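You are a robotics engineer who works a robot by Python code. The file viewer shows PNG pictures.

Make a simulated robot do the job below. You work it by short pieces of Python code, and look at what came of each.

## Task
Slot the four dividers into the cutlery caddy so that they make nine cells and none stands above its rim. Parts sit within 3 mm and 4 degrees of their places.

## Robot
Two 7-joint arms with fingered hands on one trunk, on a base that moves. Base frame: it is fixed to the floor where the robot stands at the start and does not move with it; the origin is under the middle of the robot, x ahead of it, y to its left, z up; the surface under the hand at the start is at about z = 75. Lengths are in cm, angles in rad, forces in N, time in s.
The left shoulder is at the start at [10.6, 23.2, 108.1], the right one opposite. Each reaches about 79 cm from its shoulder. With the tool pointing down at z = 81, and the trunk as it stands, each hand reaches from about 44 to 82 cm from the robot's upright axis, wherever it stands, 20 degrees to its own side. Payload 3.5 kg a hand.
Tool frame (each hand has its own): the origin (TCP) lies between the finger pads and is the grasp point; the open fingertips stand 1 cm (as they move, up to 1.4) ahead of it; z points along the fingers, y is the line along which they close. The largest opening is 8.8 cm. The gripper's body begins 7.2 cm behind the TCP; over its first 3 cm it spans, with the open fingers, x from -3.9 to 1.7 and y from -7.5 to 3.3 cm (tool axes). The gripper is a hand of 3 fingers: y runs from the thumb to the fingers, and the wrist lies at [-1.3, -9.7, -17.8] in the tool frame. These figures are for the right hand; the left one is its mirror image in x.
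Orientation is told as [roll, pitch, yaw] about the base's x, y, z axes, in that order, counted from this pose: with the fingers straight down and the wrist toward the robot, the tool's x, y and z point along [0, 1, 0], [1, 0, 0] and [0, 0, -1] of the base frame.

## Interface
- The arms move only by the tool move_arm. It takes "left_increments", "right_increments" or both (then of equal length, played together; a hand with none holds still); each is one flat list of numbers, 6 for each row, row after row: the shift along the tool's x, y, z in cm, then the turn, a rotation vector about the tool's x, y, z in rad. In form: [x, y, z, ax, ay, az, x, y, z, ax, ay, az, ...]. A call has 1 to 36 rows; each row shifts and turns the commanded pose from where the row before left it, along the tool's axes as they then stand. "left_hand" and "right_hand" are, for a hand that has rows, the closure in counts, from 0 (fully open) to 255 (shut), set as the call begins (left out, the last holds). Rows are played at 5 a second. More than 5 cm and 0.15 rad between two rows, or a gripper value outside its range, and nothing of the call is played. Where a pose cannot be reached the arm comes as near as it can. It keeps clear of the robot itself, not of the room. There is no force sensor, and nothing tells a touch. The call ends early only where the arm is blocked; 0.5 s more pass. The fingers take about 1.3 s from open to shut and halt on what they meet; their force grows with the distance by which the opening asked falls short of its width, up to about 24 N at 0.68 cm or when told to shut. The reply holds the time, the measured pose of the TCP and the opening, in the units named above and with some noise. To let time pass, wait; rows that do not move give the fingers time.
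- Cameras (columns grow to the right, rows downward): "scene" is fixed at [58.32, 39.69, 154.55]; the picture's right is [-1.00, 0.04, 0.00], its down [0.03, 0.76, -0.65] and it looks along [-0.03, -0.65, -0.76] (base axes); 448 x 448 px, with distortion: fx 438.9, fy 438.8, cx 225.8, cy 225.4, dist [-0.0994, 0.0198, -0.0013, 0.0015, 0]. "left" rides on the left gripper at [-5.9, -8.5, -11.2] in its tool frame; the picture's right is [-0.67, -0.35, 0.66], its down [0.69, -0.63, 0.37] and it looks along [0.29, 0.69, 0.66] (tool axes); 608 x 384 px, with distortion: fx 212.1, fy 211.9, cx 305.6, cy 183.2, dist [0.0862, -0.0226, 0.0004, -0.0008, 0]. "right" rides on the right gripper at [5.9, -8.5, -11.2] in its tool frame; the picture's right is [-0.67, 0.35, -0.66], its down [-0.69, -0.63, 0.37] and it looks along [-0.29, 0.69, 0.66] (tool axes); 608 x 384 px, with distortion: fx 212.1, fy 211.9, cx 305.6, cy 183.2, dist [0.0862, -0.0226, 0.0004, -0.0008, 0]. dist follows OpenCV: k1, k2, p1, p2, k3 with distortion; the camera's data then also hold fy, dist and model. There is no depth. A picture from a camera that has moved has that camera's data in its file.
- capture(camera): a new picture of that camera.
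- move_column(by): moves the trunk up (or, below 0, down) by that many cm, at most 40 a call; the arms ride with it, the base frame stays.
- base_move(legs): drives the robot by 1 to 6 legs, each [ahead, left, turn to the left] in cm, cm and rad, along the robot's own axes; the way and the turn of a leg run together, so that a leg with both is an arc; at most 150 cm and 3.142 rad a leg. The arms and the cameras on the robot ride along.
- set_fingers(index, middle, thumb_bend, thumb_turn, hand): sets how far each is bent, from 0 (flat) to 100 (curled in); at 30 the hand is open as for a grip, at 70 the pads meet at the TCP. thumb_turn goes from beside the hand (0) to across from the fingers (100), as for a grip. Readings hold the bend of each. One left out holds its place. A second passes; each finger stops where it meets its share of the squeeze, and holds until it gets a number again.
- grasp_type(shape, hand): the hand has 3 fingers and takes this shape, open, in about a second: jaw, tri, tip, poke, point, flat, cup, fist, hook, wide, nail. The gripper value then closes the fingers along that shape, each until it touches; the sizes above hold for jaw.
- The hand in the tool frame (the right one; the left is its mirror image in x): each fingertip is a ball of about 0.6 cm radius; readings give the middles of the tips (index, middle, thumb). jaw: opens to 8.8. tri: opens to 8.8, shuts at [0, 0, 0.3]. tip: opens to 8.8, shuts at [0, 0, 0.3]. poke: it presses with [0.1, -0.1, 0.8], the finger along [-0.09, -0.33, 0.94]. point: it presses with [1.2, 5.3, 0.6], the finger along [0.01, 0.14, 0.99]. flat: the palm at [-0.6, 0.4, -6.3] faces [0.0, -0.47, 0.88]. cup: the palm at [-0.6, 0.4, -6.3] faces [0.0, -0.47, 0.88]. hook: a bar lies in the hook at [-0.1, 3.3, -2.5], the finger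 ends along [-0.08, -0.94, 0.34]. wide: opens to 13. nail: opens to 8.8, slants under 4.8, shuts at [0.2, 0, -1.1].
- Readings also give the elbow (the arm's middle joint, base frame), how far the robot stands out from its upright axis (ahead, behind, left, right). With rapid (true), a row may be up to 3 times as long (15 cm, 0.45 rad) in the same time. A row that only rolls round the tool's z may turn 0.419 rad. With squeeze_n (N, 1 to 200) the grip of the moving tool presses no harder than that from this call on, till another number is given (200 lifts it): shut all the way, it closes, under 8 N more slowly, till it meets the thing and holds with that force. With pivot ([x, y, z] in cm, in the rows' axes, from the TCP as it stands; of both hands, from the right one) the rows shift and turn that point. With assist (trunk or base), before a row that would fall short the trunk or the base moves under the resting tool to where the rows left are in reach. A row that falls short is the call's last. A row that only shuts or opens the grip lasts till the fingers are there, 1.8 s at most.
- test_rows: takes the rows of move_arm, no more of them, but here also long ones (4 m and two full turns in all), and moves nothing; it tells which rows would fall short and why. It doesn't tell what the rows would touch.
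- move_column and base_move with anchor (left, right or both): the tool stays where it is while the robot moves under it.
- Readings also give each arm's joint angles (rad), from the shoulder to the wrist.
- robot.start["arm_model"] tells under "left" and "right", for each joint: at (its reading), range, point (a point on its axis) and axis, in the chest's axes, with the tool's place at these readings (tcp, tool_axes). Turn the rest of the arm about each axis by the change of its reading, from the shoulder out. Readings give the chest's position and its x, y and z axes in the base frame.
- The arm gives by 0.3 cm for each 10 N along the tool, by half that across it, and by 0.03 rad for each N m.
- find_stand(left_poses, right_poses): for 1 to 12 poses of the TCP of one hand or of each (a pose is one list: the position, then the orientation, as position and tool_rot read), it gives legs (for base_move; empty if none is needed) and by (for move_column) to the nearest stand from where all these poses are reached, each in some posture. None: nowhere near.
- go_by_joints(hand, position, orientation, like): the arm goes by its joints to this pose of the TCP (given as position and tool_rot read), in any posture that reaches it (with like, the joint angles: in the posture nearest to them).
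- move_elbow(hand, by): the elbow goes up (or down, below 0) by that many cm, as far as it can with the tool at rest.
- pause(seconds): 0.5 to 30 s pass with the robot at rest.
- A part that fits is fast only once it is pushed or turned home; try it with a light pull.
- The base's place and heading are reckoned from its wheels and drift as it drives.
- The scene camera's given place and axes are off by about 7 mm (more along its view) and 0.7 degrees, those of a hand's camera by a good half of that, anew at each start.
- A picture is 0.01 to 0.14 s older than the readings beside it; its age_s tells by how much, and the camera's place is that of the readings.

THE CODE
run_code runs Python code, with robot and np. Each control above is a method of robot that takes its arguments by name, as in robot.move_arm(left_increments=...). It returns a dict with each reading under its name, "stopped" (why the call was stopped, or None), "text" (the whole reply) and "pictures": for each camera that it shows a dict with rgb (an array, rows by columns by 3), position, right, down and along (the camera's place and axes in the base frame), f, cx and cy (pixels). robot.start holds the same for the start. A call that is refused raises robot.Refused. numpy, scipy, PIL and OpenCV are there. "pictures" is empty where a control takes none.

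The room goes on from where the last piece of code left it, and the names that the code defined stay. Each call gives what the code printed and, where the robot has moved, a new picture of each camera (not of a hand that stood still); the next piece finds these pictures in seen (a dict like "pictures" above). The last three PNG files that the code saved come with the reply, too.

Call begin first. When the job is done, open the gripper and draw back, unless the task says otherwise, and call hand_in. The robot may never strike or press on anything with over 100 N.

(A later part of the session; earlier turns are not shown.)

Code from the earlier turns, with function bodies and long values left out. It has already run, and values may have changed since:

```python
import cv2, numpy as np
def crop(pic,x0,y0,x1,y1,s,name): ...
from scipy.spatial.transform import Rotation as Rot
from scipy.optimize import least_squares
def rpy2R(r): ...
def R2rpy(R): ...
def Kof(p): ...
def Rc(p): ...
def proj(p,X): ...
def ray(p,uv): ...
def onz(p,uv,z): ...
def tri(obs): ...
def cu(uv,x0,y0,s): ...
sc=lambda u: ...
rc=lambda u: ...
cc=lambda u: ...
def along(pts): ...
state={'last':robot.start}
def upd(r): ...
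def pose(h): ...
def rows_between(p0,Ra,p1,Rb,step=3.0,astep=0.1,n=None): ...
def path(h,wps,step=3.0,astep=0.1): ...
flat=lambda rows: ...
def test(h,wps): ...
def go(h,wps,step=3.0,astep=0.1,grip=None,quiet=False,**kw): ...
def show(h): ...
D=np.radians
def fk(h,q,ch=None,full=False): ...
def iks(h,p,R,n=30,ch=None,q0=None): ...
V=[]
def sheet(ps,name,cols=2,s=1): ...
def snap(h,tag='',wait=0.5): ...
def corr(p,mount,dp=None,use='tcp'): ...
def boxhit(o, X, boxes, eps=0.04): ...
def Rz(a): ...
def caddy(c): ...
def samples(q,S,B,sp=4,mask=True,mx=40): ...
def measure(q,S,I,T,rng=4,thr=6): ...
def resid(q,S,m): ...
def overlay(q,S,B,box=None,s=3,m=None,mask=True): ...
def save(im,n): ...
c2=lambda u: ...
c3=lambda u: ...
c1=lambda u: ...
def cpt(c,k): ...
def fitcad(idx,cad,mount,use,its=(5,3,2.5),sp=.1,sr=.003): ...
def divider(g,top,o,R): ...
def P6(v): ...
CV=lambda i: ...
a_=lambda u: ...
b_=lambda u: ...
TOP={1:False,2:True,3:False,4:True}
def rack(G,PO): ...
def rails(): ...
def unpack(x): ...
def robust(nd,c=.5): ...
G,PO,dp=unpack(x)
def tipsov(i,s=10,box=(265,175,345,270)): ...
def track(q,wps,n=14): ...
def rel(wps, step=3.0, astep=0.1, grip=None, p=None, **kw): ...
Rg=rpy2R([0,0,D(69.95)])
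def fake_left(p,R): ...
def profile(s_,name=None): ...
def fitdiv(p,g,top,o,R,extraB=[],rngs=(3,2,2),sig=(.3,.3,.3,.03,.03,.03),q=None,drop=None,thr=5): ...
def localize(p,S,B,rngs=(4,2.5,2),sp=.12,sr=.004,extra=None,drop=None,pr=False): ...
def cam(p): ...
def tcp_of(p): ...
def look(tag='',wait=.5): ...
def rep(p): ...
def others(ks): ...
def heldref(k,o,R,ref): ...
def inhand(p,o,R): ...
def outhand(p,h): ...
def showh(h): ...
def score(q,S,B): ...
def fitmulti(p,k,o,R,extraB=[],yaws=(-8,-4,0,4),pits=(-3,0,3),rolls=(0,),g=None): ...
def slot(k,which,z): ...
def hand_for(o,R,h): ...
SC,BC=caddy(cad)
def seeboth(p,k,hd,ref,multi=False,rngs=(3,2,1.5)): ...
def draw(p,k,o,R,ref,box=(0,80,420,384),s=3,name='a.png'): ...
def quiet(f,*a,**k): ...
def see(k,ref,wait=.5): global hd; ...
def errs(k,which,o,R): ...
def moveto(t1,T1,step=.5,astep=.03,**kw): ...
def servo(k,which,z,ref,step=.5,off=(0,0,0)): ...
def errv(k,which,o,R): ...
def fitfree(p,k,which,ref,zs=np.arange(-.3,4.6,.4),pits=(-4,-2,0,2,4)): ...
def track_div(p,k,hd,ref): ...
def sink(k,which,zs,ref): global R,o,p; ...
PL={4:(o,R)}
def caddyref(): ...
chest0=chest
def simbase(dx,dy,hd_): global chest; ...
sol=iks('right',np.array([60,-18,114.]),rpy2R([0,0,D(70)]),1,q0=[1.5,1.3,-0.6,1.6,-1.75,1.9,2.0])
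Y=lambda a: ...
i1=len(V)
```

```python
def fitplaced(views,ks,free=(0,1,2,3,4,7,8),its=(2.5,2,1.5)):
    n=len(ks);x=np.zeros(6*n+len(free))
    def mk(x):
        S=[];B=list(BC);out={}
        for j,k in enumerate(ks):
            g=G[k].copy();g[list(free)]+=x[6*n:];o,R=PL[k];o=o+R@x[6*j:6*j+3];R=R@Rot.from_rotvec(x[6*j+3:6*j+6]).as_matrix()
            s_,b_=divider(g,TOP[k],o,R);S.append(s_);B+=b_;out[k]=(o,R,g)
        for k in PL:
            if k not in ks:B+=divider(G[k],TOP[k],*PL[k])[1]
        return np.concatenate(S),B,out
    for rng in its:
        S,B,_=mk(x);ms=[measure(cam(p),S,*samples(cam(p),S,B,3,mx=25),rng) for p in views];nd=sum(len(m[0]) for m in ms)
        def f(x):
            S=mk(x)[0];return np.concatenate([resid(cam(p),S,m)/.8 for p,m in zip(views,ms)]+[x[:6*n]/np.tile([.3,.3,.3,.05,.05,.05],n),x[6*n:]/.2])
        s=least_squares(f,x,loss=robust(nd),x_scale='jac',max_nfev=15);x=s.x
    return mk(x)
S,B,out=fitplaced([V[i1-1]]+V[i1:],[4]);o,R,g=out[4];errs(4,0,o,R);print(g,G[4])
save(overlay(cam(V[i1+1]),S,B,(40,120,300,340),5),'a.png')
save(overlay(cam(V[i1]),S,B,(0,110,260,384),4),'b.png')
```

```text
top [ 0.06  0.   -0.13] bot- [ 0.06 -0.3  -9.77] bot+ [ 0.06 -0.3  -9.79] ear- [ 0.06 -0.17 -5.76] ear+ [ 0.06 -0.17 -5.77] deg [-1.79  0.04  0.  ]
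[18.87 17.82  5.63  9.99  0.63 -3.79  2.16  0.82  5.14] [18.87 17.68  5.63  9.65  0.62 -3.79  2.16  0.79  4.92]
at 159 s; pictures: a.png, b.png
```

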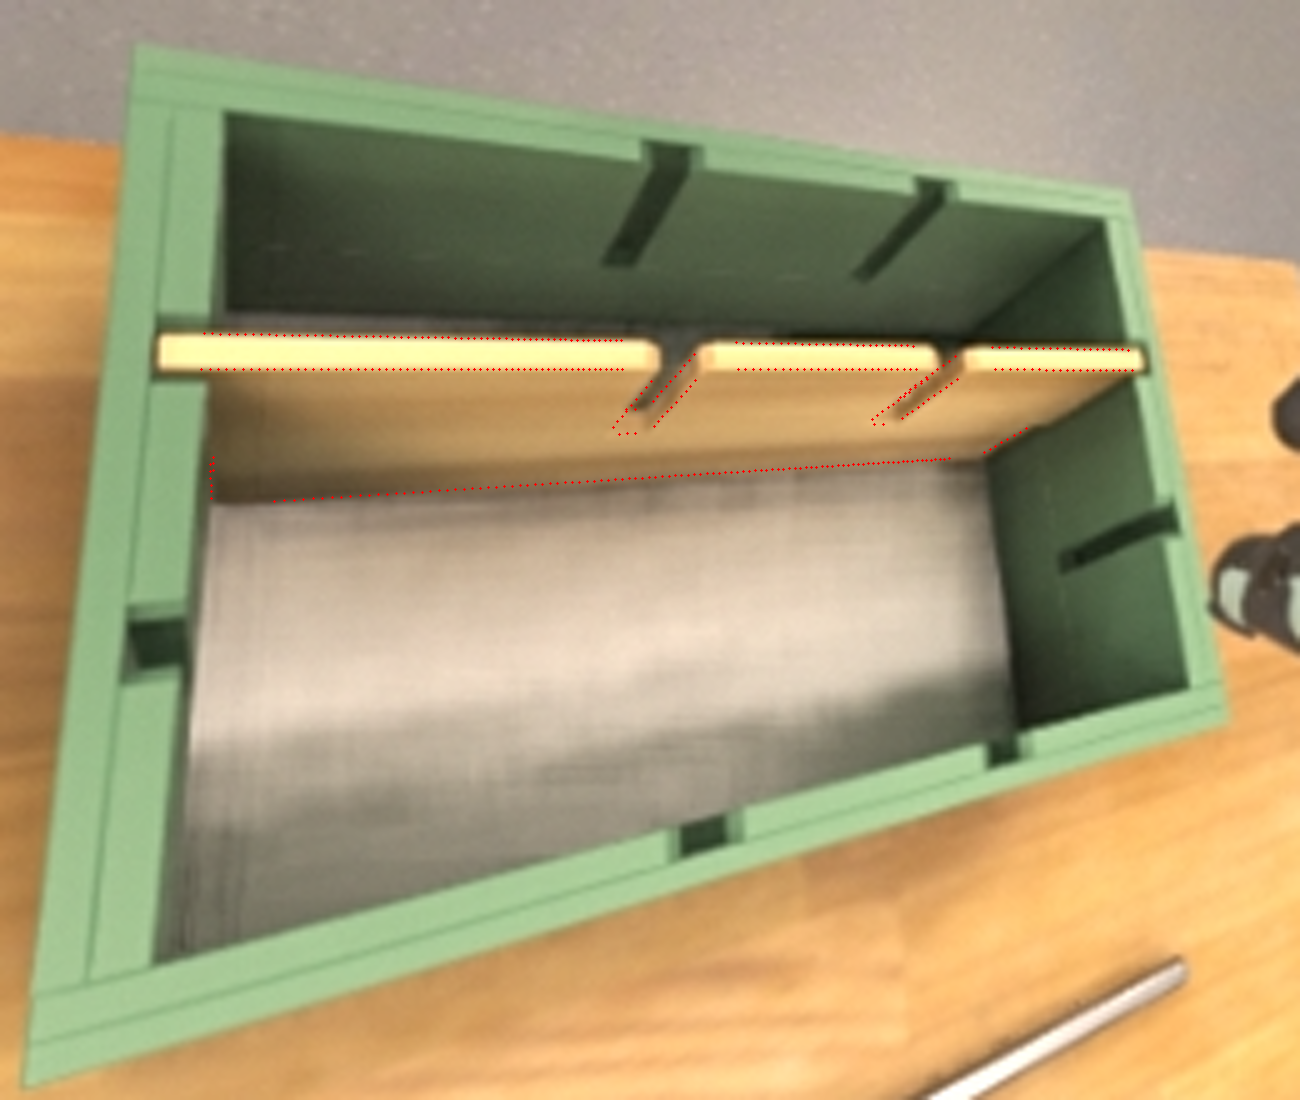

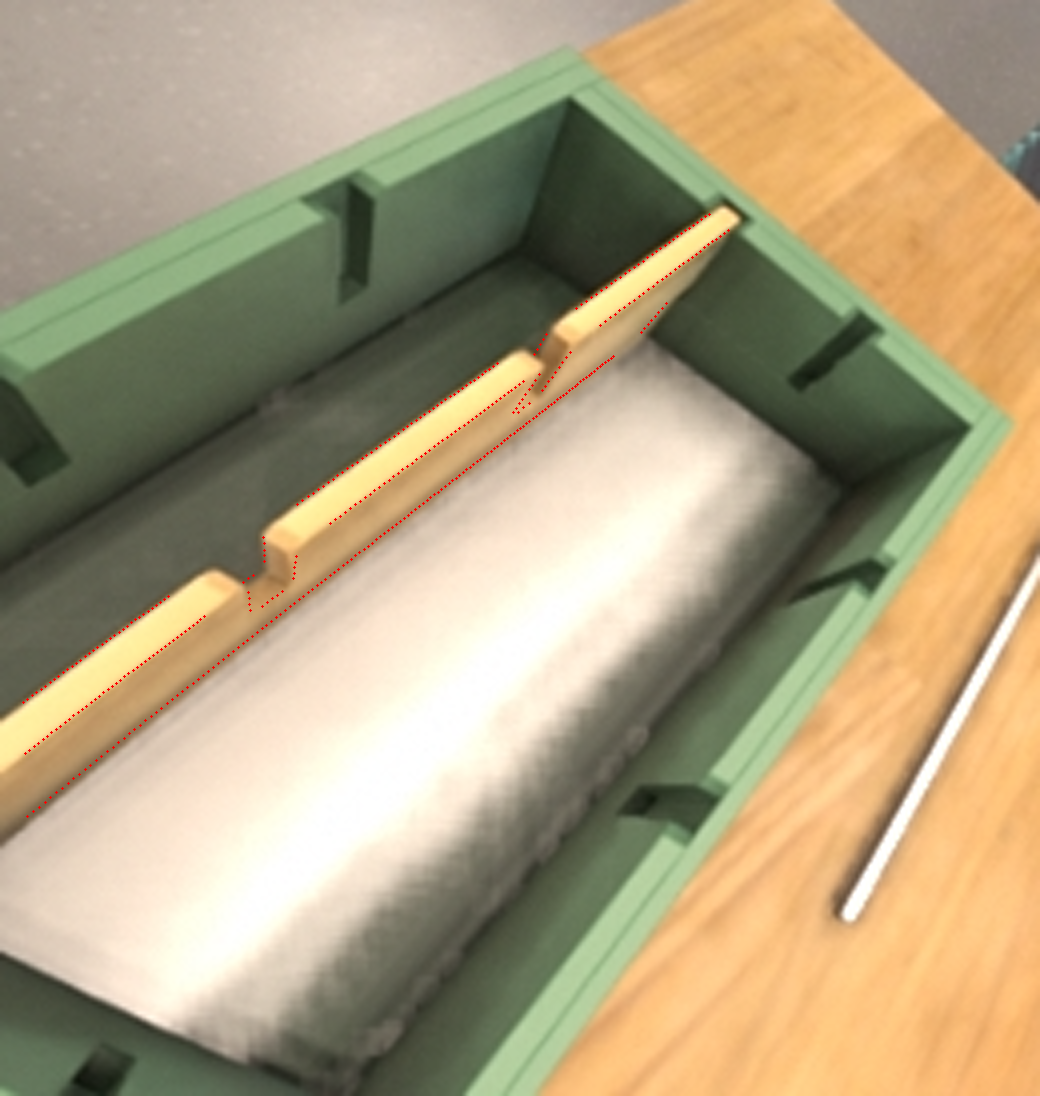

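```python
PL[4]=(o,R)
for k in G:G[k][3]=9.8;G[k][7]=.8
G[2][8]=G[4][8]=5.0;G[1][8]=G[3][8]=4.85
G[1][5:7]=G[3][5:7]=[-2.4,2.4];G[2][5:7]=[-2.2,3.8];G[4][5:7]=[-3.8,2.2]
state['ref']=None
go('right',[((56.2,-30.4,99),Y(250)),((55,-27,100),Y(205)),((54,-24,100),Y(160)),((60,-15,100),Y(100)),((65.5,3.2,96),Y(70))],grip=214)
state['ref']=others([1,2,3]);p=look();print(p['dp'])
for k in(1,2,3):
    o,R=fitdiv(p,G[k],TOP[k],*P6(PO[k]),others([j for j in(1,2,3) if j!=k])[1])
tg=PO[2][:3]
rel([((tg[0],tg[1],88),Rg)],step=1.5)
p=rel([((tg[0],tg[1],87),Rg)],step=.5)
save(overlay(cam(p),*state['ref'],(0,80,420,384),3),'a.png')
```

```text
right t 167.7 [65.49, 3.45, 96.03] [-0.001, -0.003, 1.224] gap 1.33 q [1.963, 1.038, -1.529, 1.642, -1.358, 0.974, 2.567] elb [44.74, -28.49, 116.33]
[-0.01  0.01  0.15  0.    0.    0.  ]
  div shift [ 0.    0.01 -0.04] deg [ 0.11 -0.09 -0.03] n 119 med 0.11 sd [0.04 0.03 0.14] [0.18 0.44 0.14]
  div shift [-0.01 -0.03  0.07] deg [ 0.33 -0.1  -0.04] n 202 med 0.09 sd [0.03 0.03 0.08] [0.27 0.32 0.14]
  div shift [-0.   -0.02  0.02] deg [-0.4   0.29  0.08] n 118 med 0.24 sd [0.05 0.06 0.11] [0.6  0.47 0.35]
tcp [65.43  3.18 88.03] [-0.06 -0.09 70.2 ] err [-0.09 -0.04  0.03] [ 0.06 -0.09  0.25] gap 1.33 q [ 1.82  0.99 -1.57  1.66 -1.43  0.81  2.62] 
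tcp [65.49  3.23 87.01] [ 0.49  0.19 69.7 ] err [-0.03  0.    0.01] [-0.    0.53 -0.25] gap 1.33 q [ 1.81  0.98 -1.58  1.65 -1.43  0.8   2.62]
at 172 s; pictures: scene, right, a.png
```

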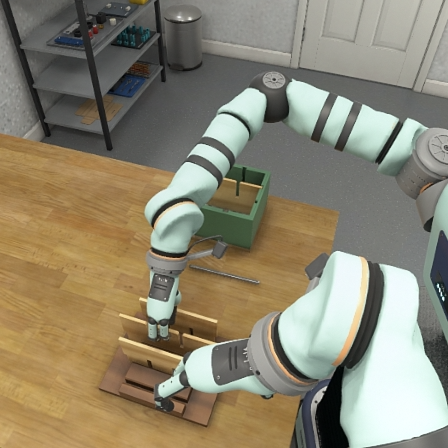

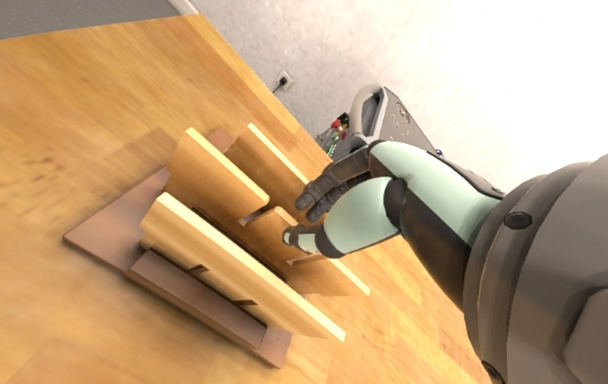

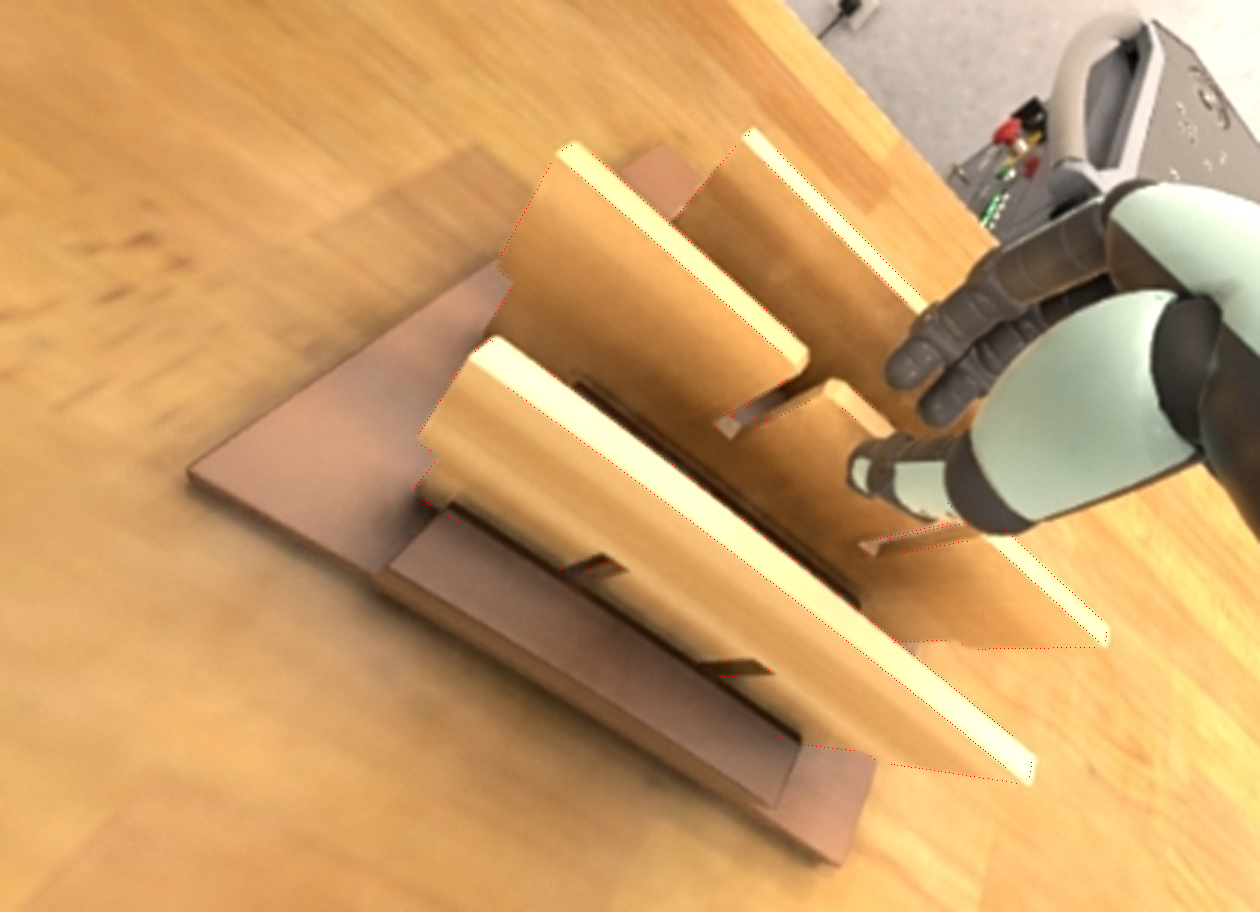

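```python
p=rel([((tg[0],tg[1],84.55),Rg)],step=.6)
o,R=P6(PO[2]);OT=others([1,3]);state['ref']=heldref(2,o,R,OT)
for k in(1,3):fitdiv(p,G[k],TOP[k],*P6(PO[k]),others([j for j in(1,2,3) if j!=k])[1])
r=upd(robot.move_arm(right_increments=[0]*6*5,right_hand=245,squeeze_n=7))
for i in range(8):
    print(r['time_s'],r['right_finger_gap'],r['right_fingertips'],r['right_bend']);r=upd(robot.pause(seconds=1))
p=look();o,R=fitdiv(p,G[2],True,o,R,OT[1]);hd=inhand(p,o,R);showh(hd)
l=snap('left','',0);crop(l,400,40,550,210,6,'b.png')
```

```text
tcp [65.59  3.17 84.54] [-0.27 -0.02 70.22] err [ 0.07 -0.05 -0.01] [-0.07 -0.26  0.27] gap 1.33 q [ 1.76  0.96 -1.59  1.64 -1.46  0.74  2.63] 
  div shift [ 0.01 -0.02  0.04] deg [0.28 0.02 0.  ] n 168 med 0.26 sd [0.02 0.03 0.06] [0.2  0.25 0.14]
  div shift [-0.03 -0.05  0.04] deg [ 0.83 -0.16 -0.31] n 38 med 0.16 sd [0.05 0.23 0.18] [1.5  0.78 1.07]
175.1 0.42 [[0.52, 0.86, 0.28], [-0.9, 0.72, 0.33], [-0.01, -0.7, 0.22]] [69.0, 68.0, 68.0, 100.0]
176.1 0.42 [[0.52, 0.86, 0.28], [-0.9, 0.72, 0.33], [-0.01, -0.7, 0.22]] [69.0, 69.0, 68.0, 100.0]
177.1 0.27 [[0.52, 0.86, 0.28], [-1.01, 0.81, 0.35], [-0.04, -0.81, 0.27]] [68.0, 68.0, 69.0, 100.0]
178.1 0.27 [[0.45, 0.85, 0.43], [-1.01, 0.81, 0.35], [0.03, -0.92, 0.23]] [68.0, 68.0, 69.0, 100.0]
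179.1 0.24 [[0.45, 0.85, 0.43], [-1.01, 0.81, 0.35], [0.03, -0.92, 0.23]] [68.0, 68.0, 69.0, 100.0]
180.1 0.24 [[0.45, 0.85, 0.43], [-1.01, 0.81, 0.35], [0.03, -0.92, 0.23]] [68.0, 68.0, 69.0, 100.0]
181.1 0.24 [[0.45, 0.85, 0.43], [-1.01, 0.81, 0.35], [0.03, -0.92, 0.23]] [68.0, 68.0, 69.0, 100.0]
182.1 0.24 [[0.45, 0.85, 0.43], [-1.01, 0.81, 0.35], [0.03, -0.92, 0.23]] [68.0, 68.0, 69.0, 100.0]
  div shift [ 0.01 -0.06  0.05] deg [ 0.5  -0.02 -0.46] n 241 med 0.18 sd [0.02 0.03 0.04] [0.37 0.14 0.12]
  in hand [ 0.07 -0.03 -1.21] deg [ 0.63  0.27 -0.73] tips [[0.45, 0.85, 0.43], [-1.01, 0.81, 0.35], [0.03, -0.92, 0.23]]
at 184 s; pictures: scene, right, b.png
```

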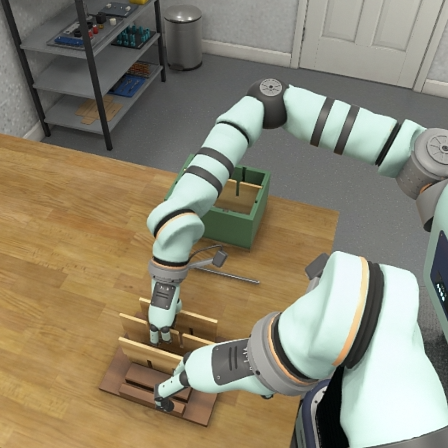

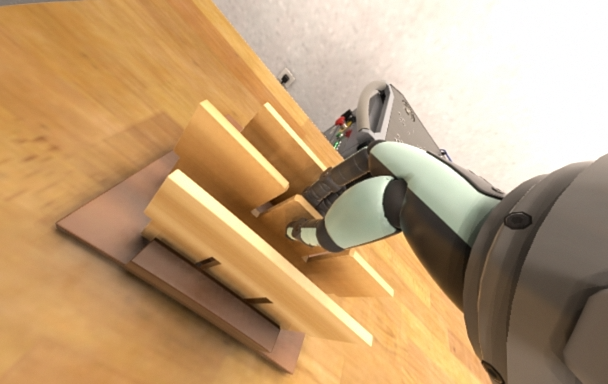

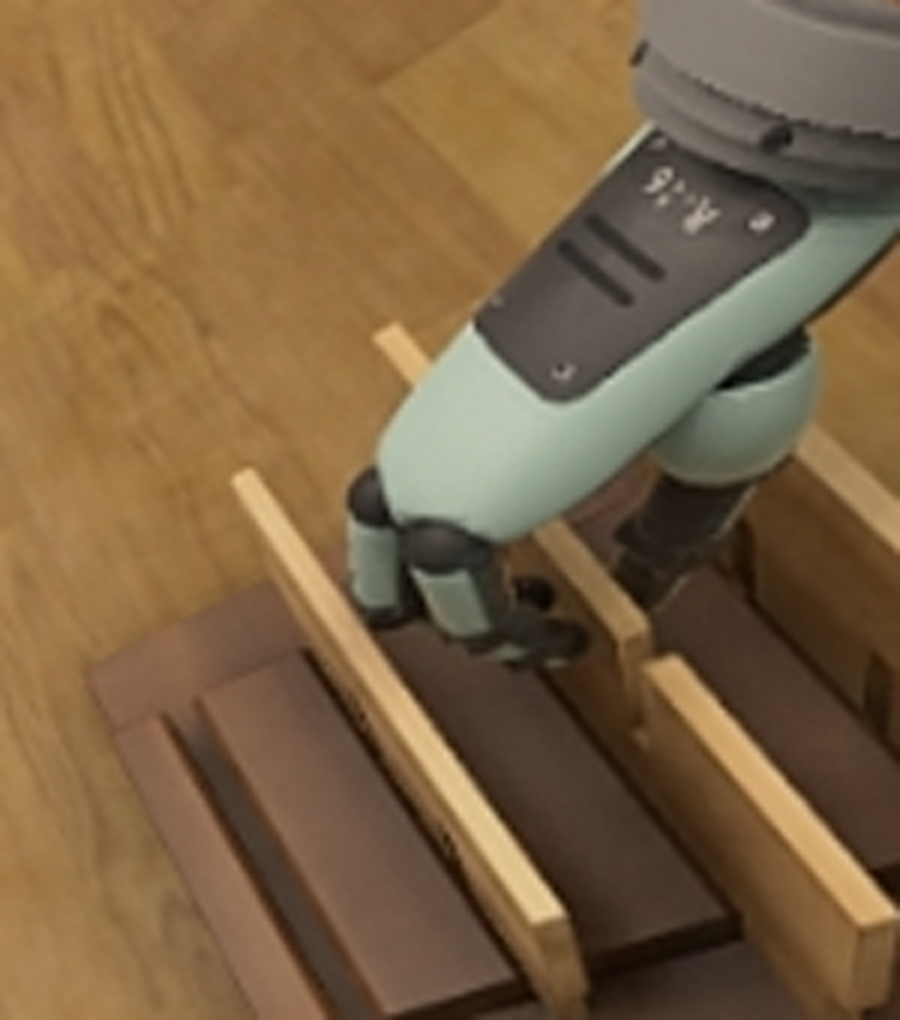

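```python
t,T=tcp_of(p)
moveto(t+[0,0,1],T,step=.4);p,o,R=see(2,OT)
if abs(hd[0][2]+1.2)<.2:
    moveto(t+[0,0,3.2],T,step=.5);p,o,R=see(2,OT)
    for i in range(5):p,o,R=see(2,OT,wait=1.2)
draw(p,2,o,R,OT)
```

```text
t 184.9 score 0.72 in hand [ 0.12 -0.04 -1.1 ] [ 0.53 -1.71 -0.8 ] tips [[0.45, 0.85, 0.43], [-1.01, 0.81, 0.35], [0.03, -0.92, 0.23]]
  t 186.7 score 0.76 in hand [ 0.13 -0.   -1.05] [-0.59 -2.03 -1.54] tips [[0.45, 0.85, 0.43], [-0.93, 0.85, 0.3], [0.03, -0.92, 0.23]]
  t 187.9 score 0.76 in hand [ 0.14 -0.01 -1.04] [-0.35 -2.12 -1.56] tips [[0.45, 0.85, 0.43], [-0.93, 0.85, 0.3], [0.03, -0.92, 0.23]]
  t 189.1 score 0.75 in hand [ 0.14 -0.01 -1.05] [-0.4  -2.15 -1.56] tips [[0.45, 0.85, 0.43], [-0.93, 0.85, 0.3], [0.03, -0.92, 0.23]]
  t 190.3 score 0.76 in hand [ 0.14 -0.01 -1.04] [-0.4  -2.17 -1.56] tips [[0.45, 0.85, 0.43], [-0.93, 0.85, 0.3], [0.03, -0.92, 0.23]]
  t 191.5 score 0.76 in hand [ 0.13  0.01 -1.03] [-0.46 -2.14 -1.57] tips [[0.45, 0.85, 0.43], [-0.93, 0.85, 0.3], [0.03, -0.92, 0.23]]
  t 192.7 score 0.76 in hand [ 0.14 -0.   -1.04] [-0.42 -2.15 -1.57] tips [[0.45, 0.85, 0.43], [-0.93, 0.85, 0.3], [0.03, -0.92, 0.23]]
at 193 s; pictures: scene, right, a.png
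```

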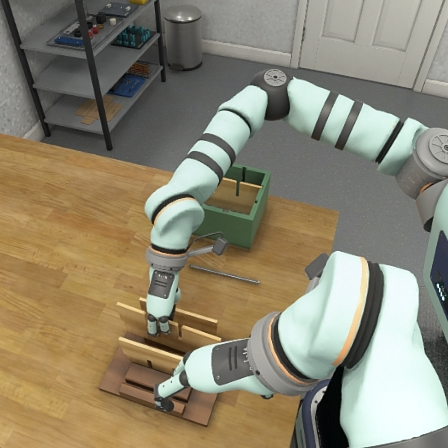

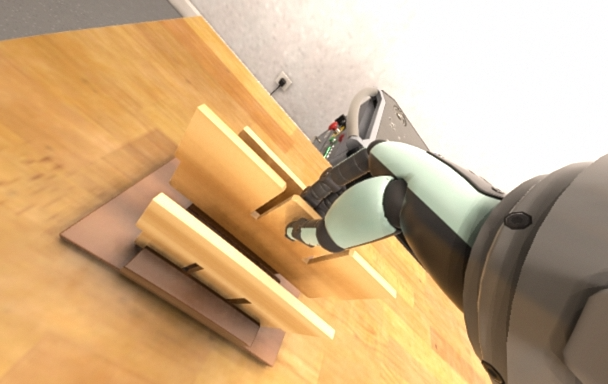

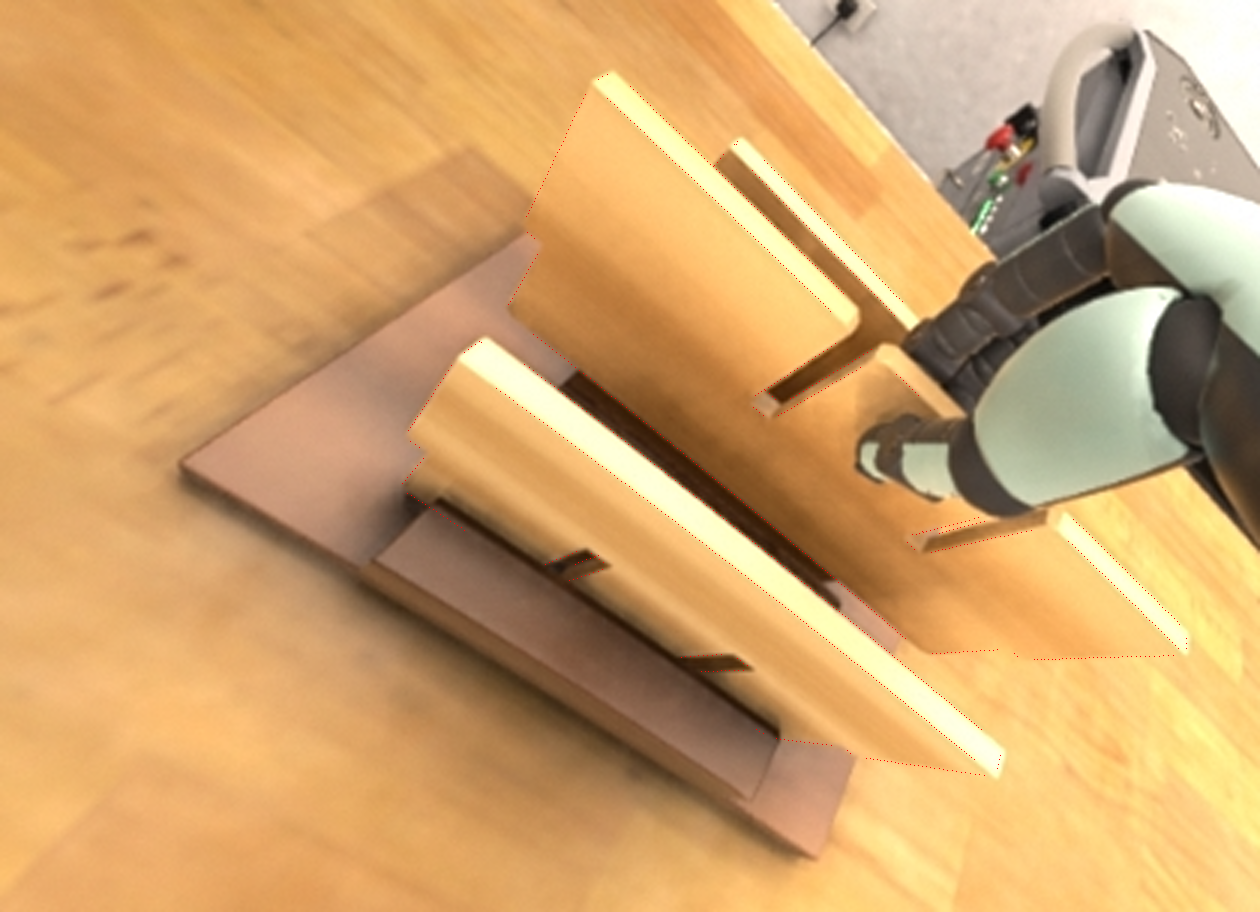

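```python
moveto(t+[0,0,15],T,step=1);p,o,R=see(2,OT)
REF=caddyref()
if abs(hd[0][2]+1.04)<.15:
    go('right',[((60,-15,100),Y(100)),((54,-24,100),Y(160))],step=1.5,astep=.07)
    p,o,R=see(2,REF)
    go('right',[((55,-27,100),Y(205)),((56.2,-30.4,99),Y(250))],step=1.5,astep=.07)
    p,o,R=see(2,REF);errs(2,1,o,R)
draw(p,2,o,R,REF)
```

```text
t 196.1 score 0.73 in hand [ 0.14  0.   -0.96] [-0.31 -2.37 -1.72] tips [[0.45, 0.85, 0.43], [-0.93, 0.85, 0.3], [0.03, -0.92, 0.23]]
right t 202.1 [54.05, -24.14, 99.99] [-0.003, 0.001, 2.793] gap 0.2 q [2.056, 1.436, -1.726, 1.539, -1.717, 2.522, -0.099] elb [36.26, -36.91, 118.66]
  t 202.6 score 0.66 in hand [ 0.13 -0.03 -0.69] [-0.22 -2.55 -2.05] tips [[0.45, 0.85, 0.43], [-0.91, 0.71, 0.3], [0.03, -0.92, 0.23]]
right t 207.7 [56.2, -30.47, 98.95] [-0.002, -0.002, -1.921] gap 0.2 q [2.487, 1.414, -2.246, 1.847, -2.264, 2.299, -1.41] elb [34.0, -35.27, 124.33]
  t 208.2 score 0.82 in hand [ 0.16 -0.02 -0.51] [-0.76 -2.86 -2.01] tips [[0.45, 0.85, 0.43], [-0.91, 0.71, 0.3], [0.03, -0.92, 0.23]]
  top [-0.03  0.14 13.55] bot- [0.48 0.33 3.32] bot+ [ 0.45 -0.29  4.22] ear- [0.27 0.4  7.45] ear+ [ 0.24 -0.26  8.41] deg [-0.64 -2.92 -2.04]
at 208 s; pictures: scene, right, a.png
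```

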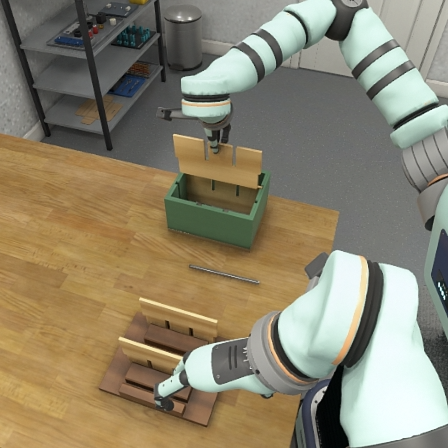

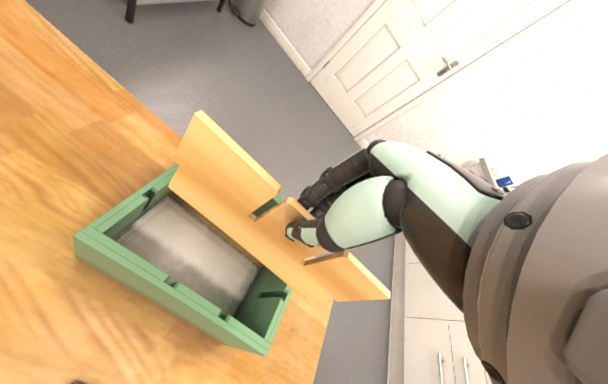

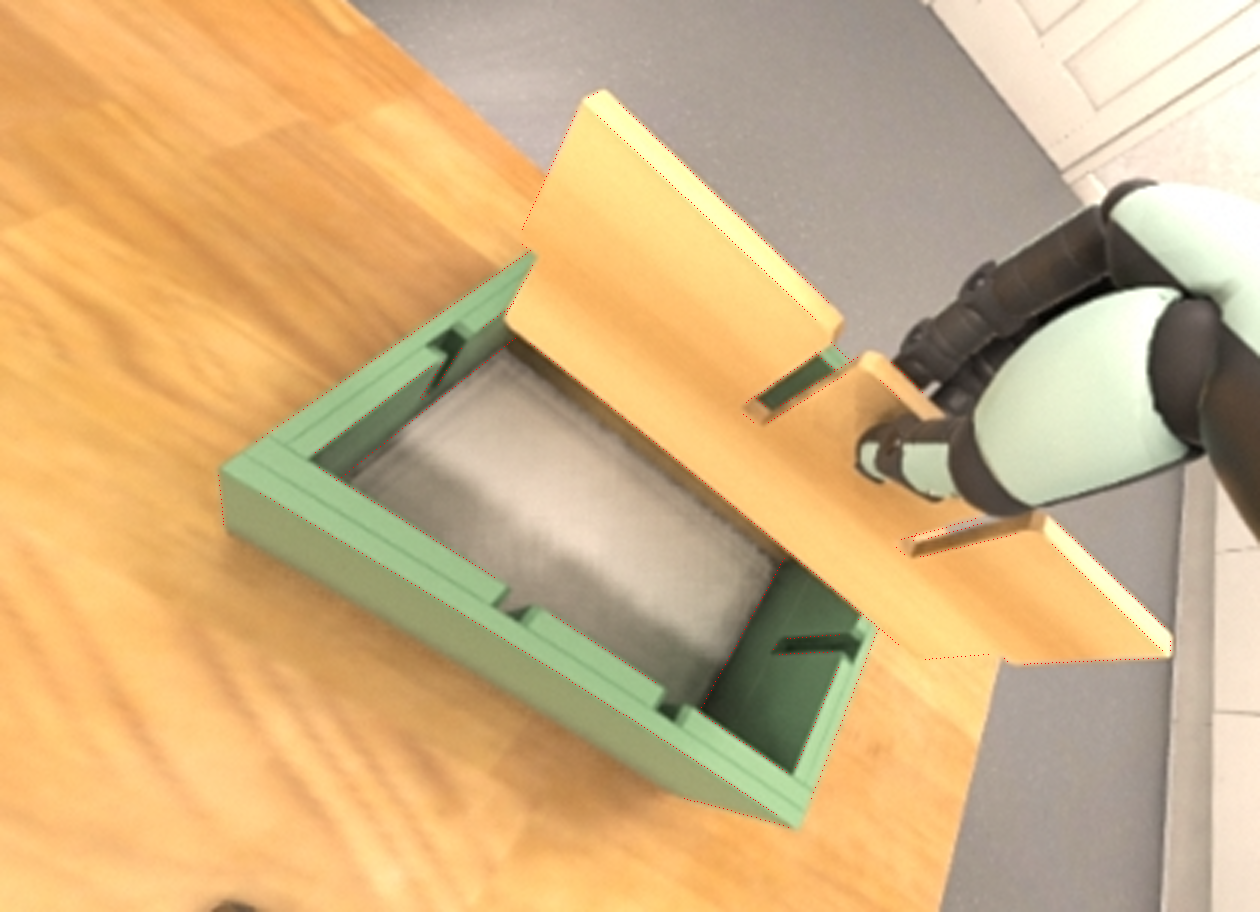

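```python
def gate(k,which,z,z2,keys,tx,ty,ref,n=4,step=.6):
    global p,o,R
    for i in range(n):
        p,o,R=servo(k,which,z,ref,step=step);e=errv(k,which,o,R)
        if state['score']<.55:print('bad fit');return False
        if max(abs(e[a][0]) for a in keys)<tx and max(abs(e[a][1]) for a in keys)<ty:
            h_=hd[0].copy();p,o,R=servo(k,which,z2,ref,step=step)
            ok=state['score']>.55 and abs(errv(k,which,o,R)['top'][2]-z2)<.25
            if not ok:print('did not get there')
            return ok
    print('not aligned');return False
ok=gate(2,1,10.6,6.3,('bm','bp'),.09,.2,REF,step=.8)
if ok:ok=gate(2,1,6.2,4.6,('em','ep'),.06,.1,REF)
draw(p,2,o,R,REF)
```

```text
t 209.8 score 0.78 in hand [ 0.19 -0.01 -0.43] [-0.97 -5.09 -2.06] tips [[0.45, 0.85, 0.43], [-0.91, 0.71, 0.3], [0.03, -0.92, 0.23]]
  top [ 0.02 -0.04 10.58] bot- [ 0.36 -0.07  0.48] bot+ [ 0.35 -0.03  1.08] ear- [ 0.22 -0.06  4.63] ear+ [ 0.21 -0.02  5.27] deg [-0.07 -1.93  0.12]
  t 211.1 score 0.79 in hand [ 0.21 -0.02 -0.39] [-0.43 -6.62 -1.99] tips [[0.45, 0.85, 0.43], [-0.91, 0.71, 0.3], [0.03, -0.92, 0.23]]
  top [-0.05  0.03 10.56] bot- [0.24 0.1  0.5 ] bot+ [0.24 0.14 1.03] ear- [0.12 0.06 4.65] ear+ [0.11 0.1  5.22] deg [ 0.51 -1.71  0.14]
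  t 212.3 score 0.79 in hand [ 0.24 -0.01 -0.35] [-0.6  -8.15 -1.89] tips [[0.45, 0.85, 0.43], [-0.91, 0.71, 0.3], [0.03, -0.92, 0.23]]
  top [ 0.01 -0.04 10.53] bot- [ 0.28 -0.04  0.48] bot+ [ 0.28 -0.11  0.98] ear- [ 0.17 -0.03  4.63] ear+ [ 0.16 -0.1   5.16] deg [-0.21 -1.61 -0.22]
  t 213.2 score 0.79 in hand [ 0.26 -0.01 -0.3 ] [-0.56 -9.68 -1.95] tips [[0.45, 0.85, 0.43], [-0.91, 0.71, 0.3], [0.03, -0.92, 0.23]]
  top [-0.03  0.04 10.5 ] bot- [0.2  0.05 0.49] bot+ [0.2  0.05 0.9 ] ear- [0.1  0.04 4.64] ear+ [0.1  0.05 5.09] deg [ 0.07 -1.34  0.03]
not aligned
at 213 s; pictures: scene, right, a.png
```

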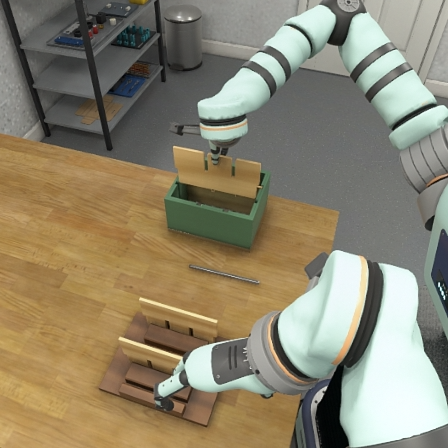

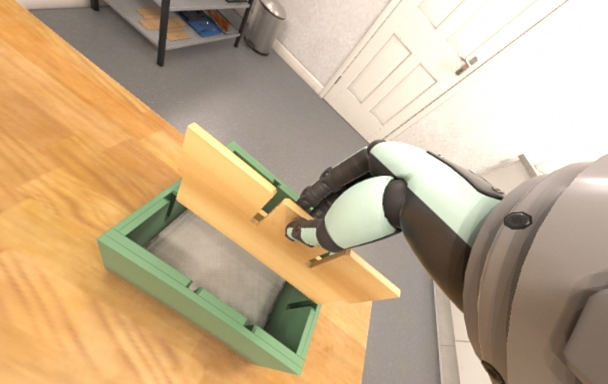

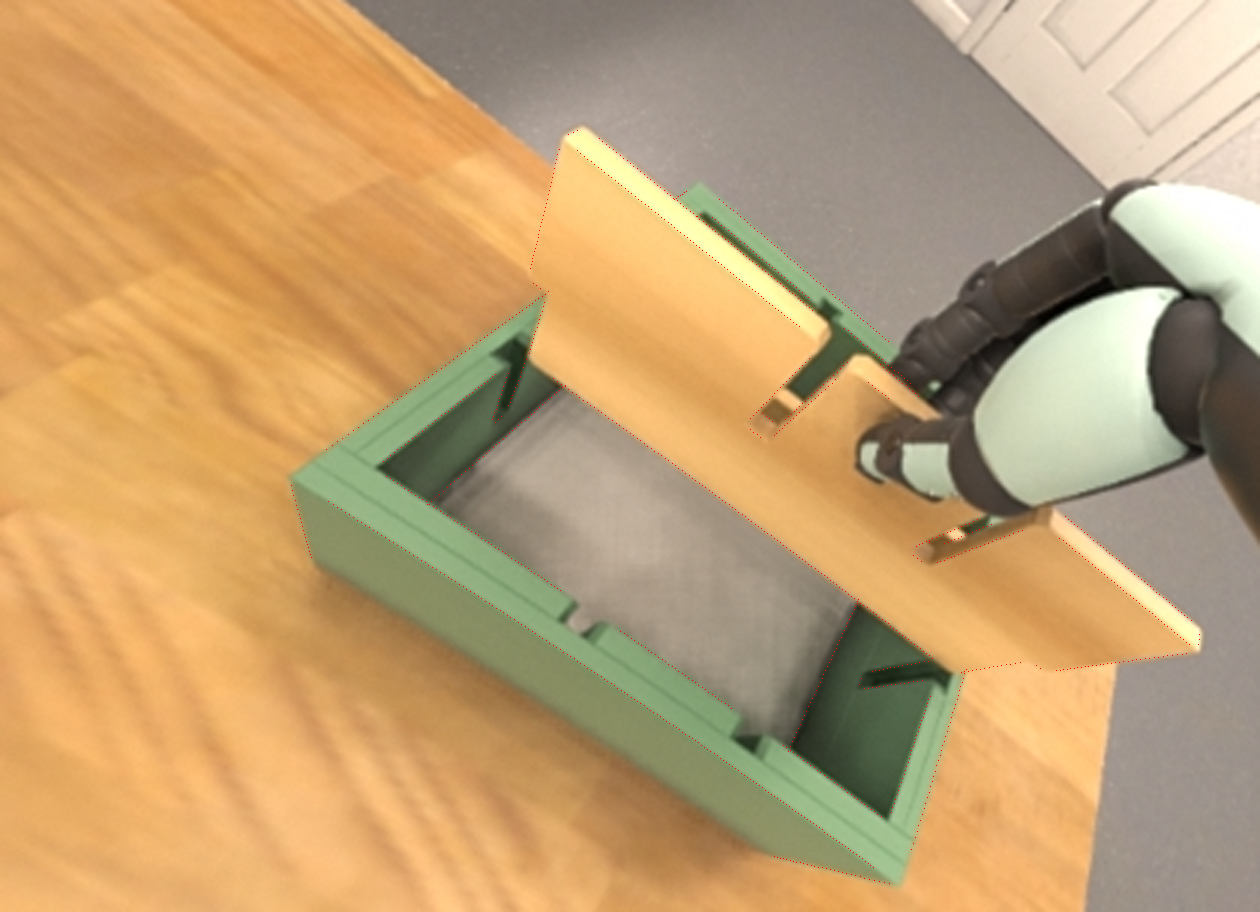

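```python
def shift(k,which,z,ref,step=.8,key=('em','ep'),yawfix=False):
    global p,o,R
    e=errv(k,which,o,R);so,sR=slot(k,which,0);m=np.mean([e[a] for a in key],0)
    t,T=tcp_of(state['view']);d=sR@np.array([-m[0],-m[1],z-e['top'][2]])
    if yawfix: T=Rz(-Rot.from_matrix(sR.T@R).as_rotvec()[2])@T
    moveto(t+d,T,step=step);p,o,R=see(k,ref);errs(k,which,o,R)
shift(2,1,6.3,REF)
e=errv(2,1,o,R)
if state['score']>.6 and abs(e['top'][2]-6.3)<.35 and max(abs(e['em'][1]-e['ep'][1]),0)<.3: shift(2,1,4.6,REF,step=.6)
draw(p,2,o,R,REF)
```

```text
t 215.3 score 0.78 in hand [ 0.26 -0.   -0.26] [ -0.53 -10.35  -1.92] tips [[0.45, 0.85, 0.43], [-0.91, 0.71, 0.3], [0.03, -0.92, 0.23]]
  top [-0.17 -0.05  6.39] bot- [ 0.18 -0.02 -3.72] bot+ [ 0.17 -0.02 -3.09] ear- [ 0.03 -0.04  0.43] ear+ [ 0.02 -0.03  1.1 ] deg [ 0.15 -2.04  0.03]
  t 216.8 score 0.75 in hand [ 0.27  0.   -0.25] [ -0.67 -10.55  -2.  ] tips [[0.45, 0.85, 0.43], [-0.91, 0.71, 0.3], [0.03, -0.92, 0.23]]
  top [-0.18  0.02  4.55] bot- [ 0.21  0.02 -5.58] bot+ [ 0.2   0.01 -4.89] ear- [ 0.05  0.02 -1.44] ear+ [ 0.03  0.01 -0.7 ] deg [-0.02 -2.24 -0.04]
at 217 s; pictures: scene, right, a.png
```

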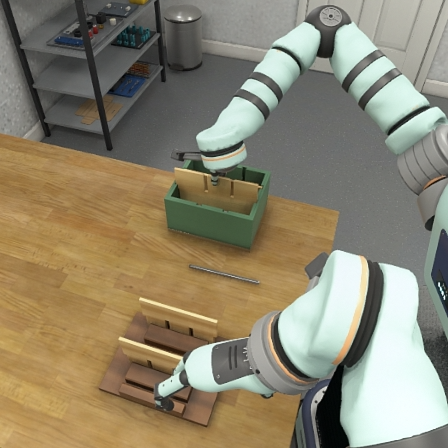

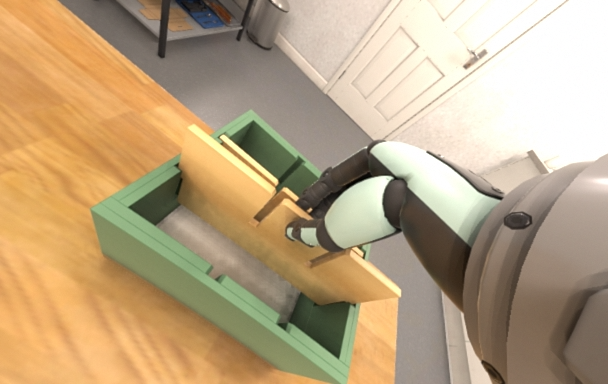

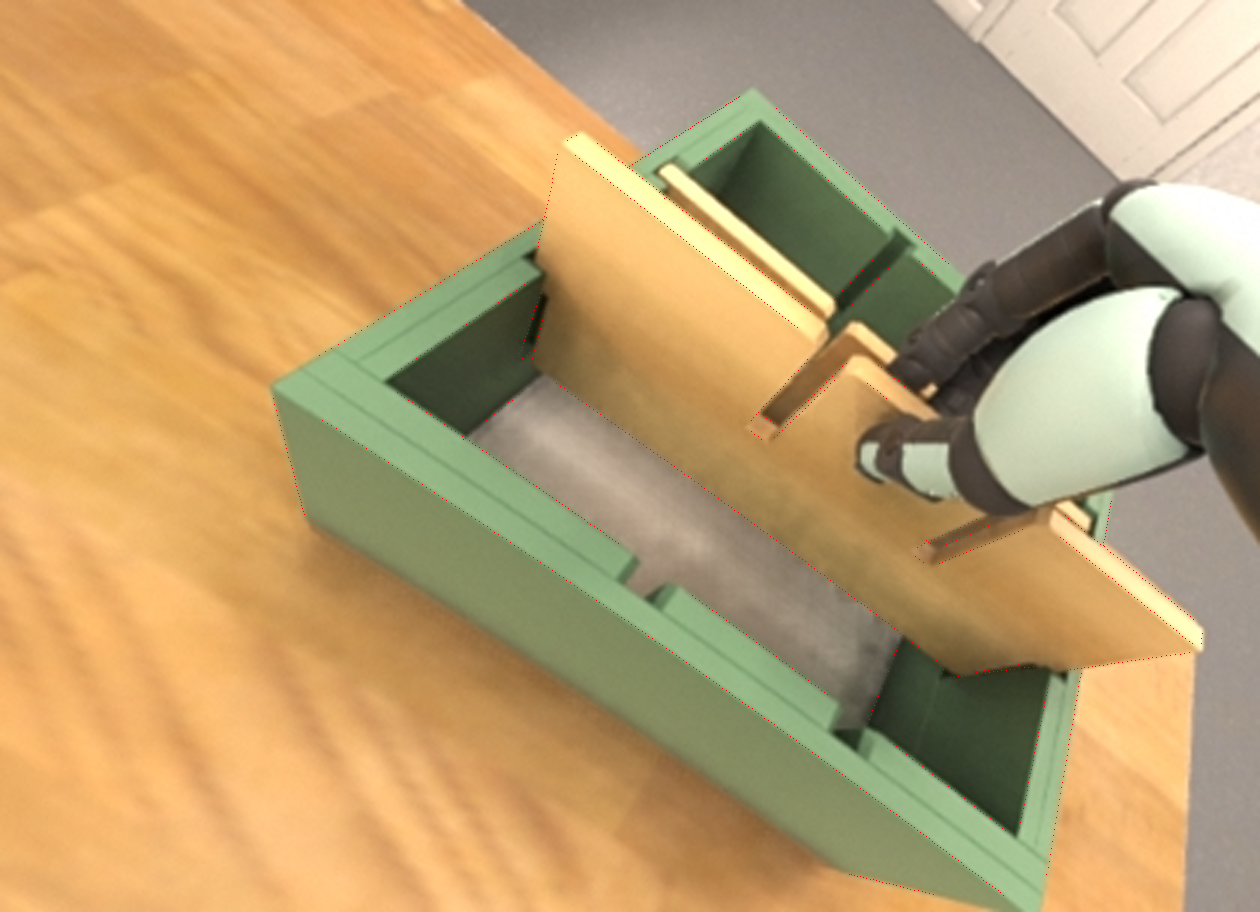

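```python
def place_top(k,which,x,z,ref,step=.5):
    global p,o,R
    e=errv(k,which,o,R);so,sR=slot(k,which,0);t,T=tcp_of(state['view'])
    moveto(t+sR@(np.array([x,0,z])-e['top']),T,step=step);p,o,R=see(k,ref);errs(k,which,o,R)
place_top(2,1,.2,4.45,REF)
e=errv(2,1,o,R)
if abs(e['bp'][0])<.1 and state['score']>.6: place_top(2,1,.15,3.0,REF)
draw(p,2,o,R,REF)
```

```text
t 217.9 score 0.75 in hand [ 0.32  0.01 -0.14] [-0.75 -7.51 -2.12] tips [[0.45, 0.85, 0.43], [-0.91, 0.71, 0.3], [0.03, -0.92, 0.23]]
  top [0.16 0.02 4.37] bot- [ 0.01  0.01 -5.3 ] bot+ [ 0.01 -0.03 -5.56] ear- [ 0.08  0.02 -1.12] ear+ [ 0.07 -0.02 -1.4 ] deg [-0.2   0.85 -0.13]
  t 219.2 score 0.76 in hand [ 0.64  0.01 -0.35] [ -0.55 -10.32  -1.83] tips [[0.45, 0.85, 0.43], [-0.91, 0.71, 0.3], [0.03, -0.92, 0.23]]
  top [-0.21 -0.03  3.3 ] bot- [ 0.13 -0.04 -6.8 ] bot+ [ 0.12  0.   -6.18] ear- [-0.01 -0.05 -2.65] ear+ [-0.02 -0.   -2.  ] deg [ 0.1  -1.98  0.14]
at 219 s; pictures: scene, right, a.png
```

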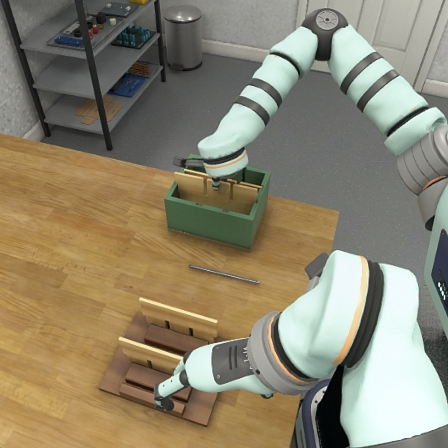

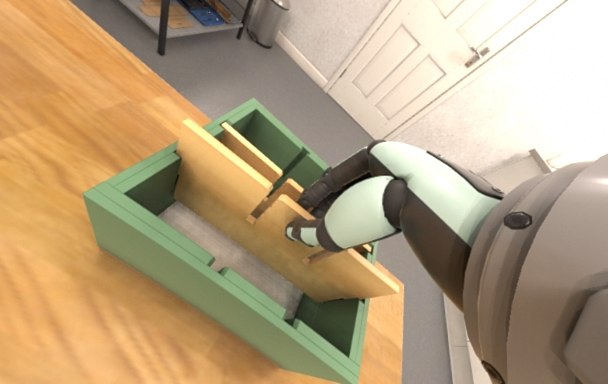

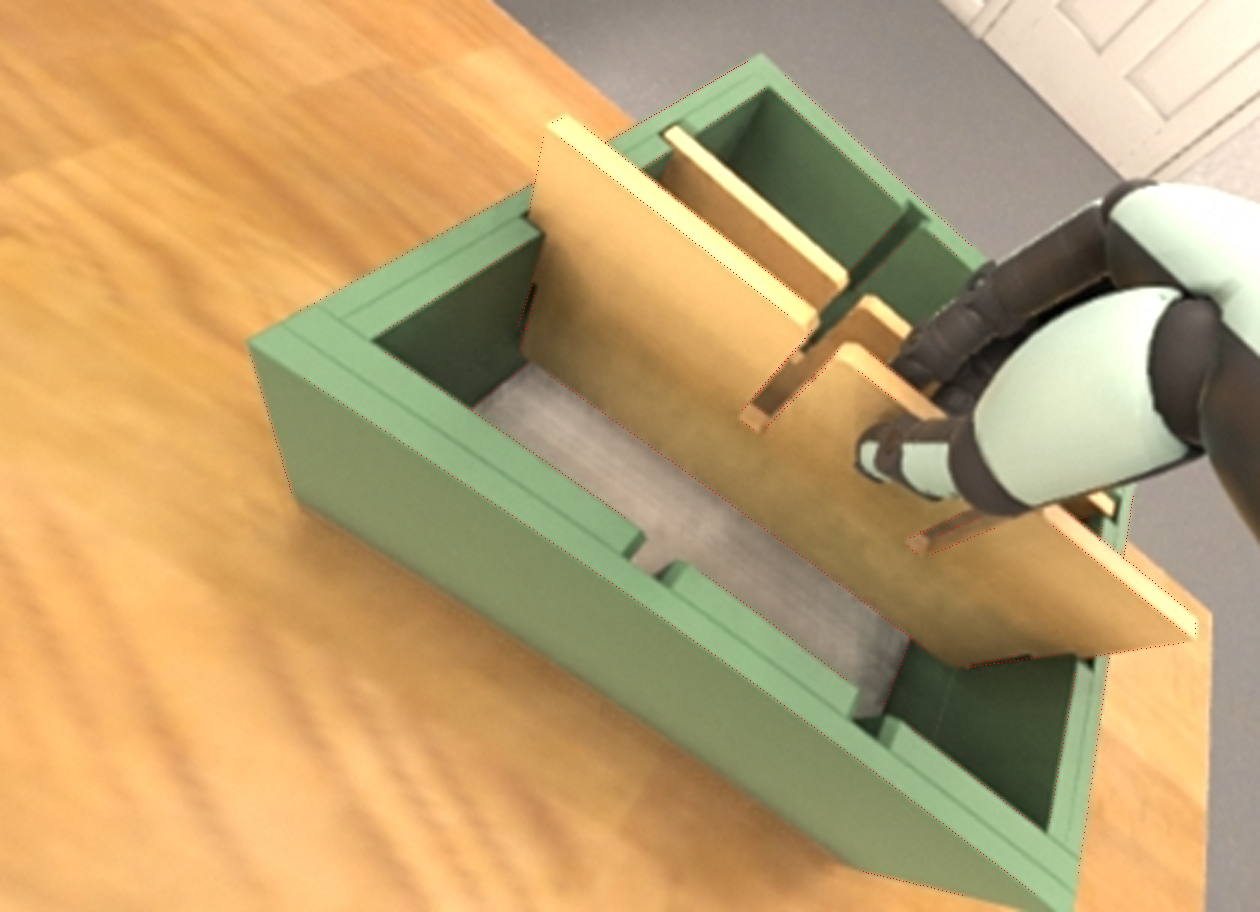

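```python
so,sR=slot(2,1,0);t,T=tcp_of(p)
moveto(t+[0,0,-.7]+sR@[-.35,0,0],T,step=.4)
p=snap('right');state['view']=p;localize(p,REF[0],REF[1]+divider(G[2],True,o,R)[1]);o,R=fitfree(p,2,1,REF,zs=np.arange(2.4,3.7,.4),pits=(-2,0,2));errs(2,1,o,R);hd=inhand(p,o,R);showh(hd)
draw(p,2,o,R,REF)
```

```text
scores [0.75 0.75 0.74 0.45 0.45]
  div shift [-0.   -0.01  0.01] deg [ 0.04 -0.01 -0.  ] n 264 med 0.14 sd [0.02 0.02 0.02] [0.15 0.13 0.11]
  top [-0.23 -0.05  3.33] bot- [ 0.15 -0.02 -6.8 ] bot+ [ 0.13 -0.01 -6.13] ear- [-0.01 -0.04 -2.66] ear+ [-0.02 -0.02 -1.94] deg [ 0.24 -2.17  0.04]
  in hand [ 0.49  0.01 -1.14] deg [ -0.43 -10.51  -1.9 ] tips [[0.45, 0.85, 0.43], [-0.91, 0.71, 0.3], [0.03, -0.92, 0.23]]
at 220 s; pictures: scene, right, a.png
```

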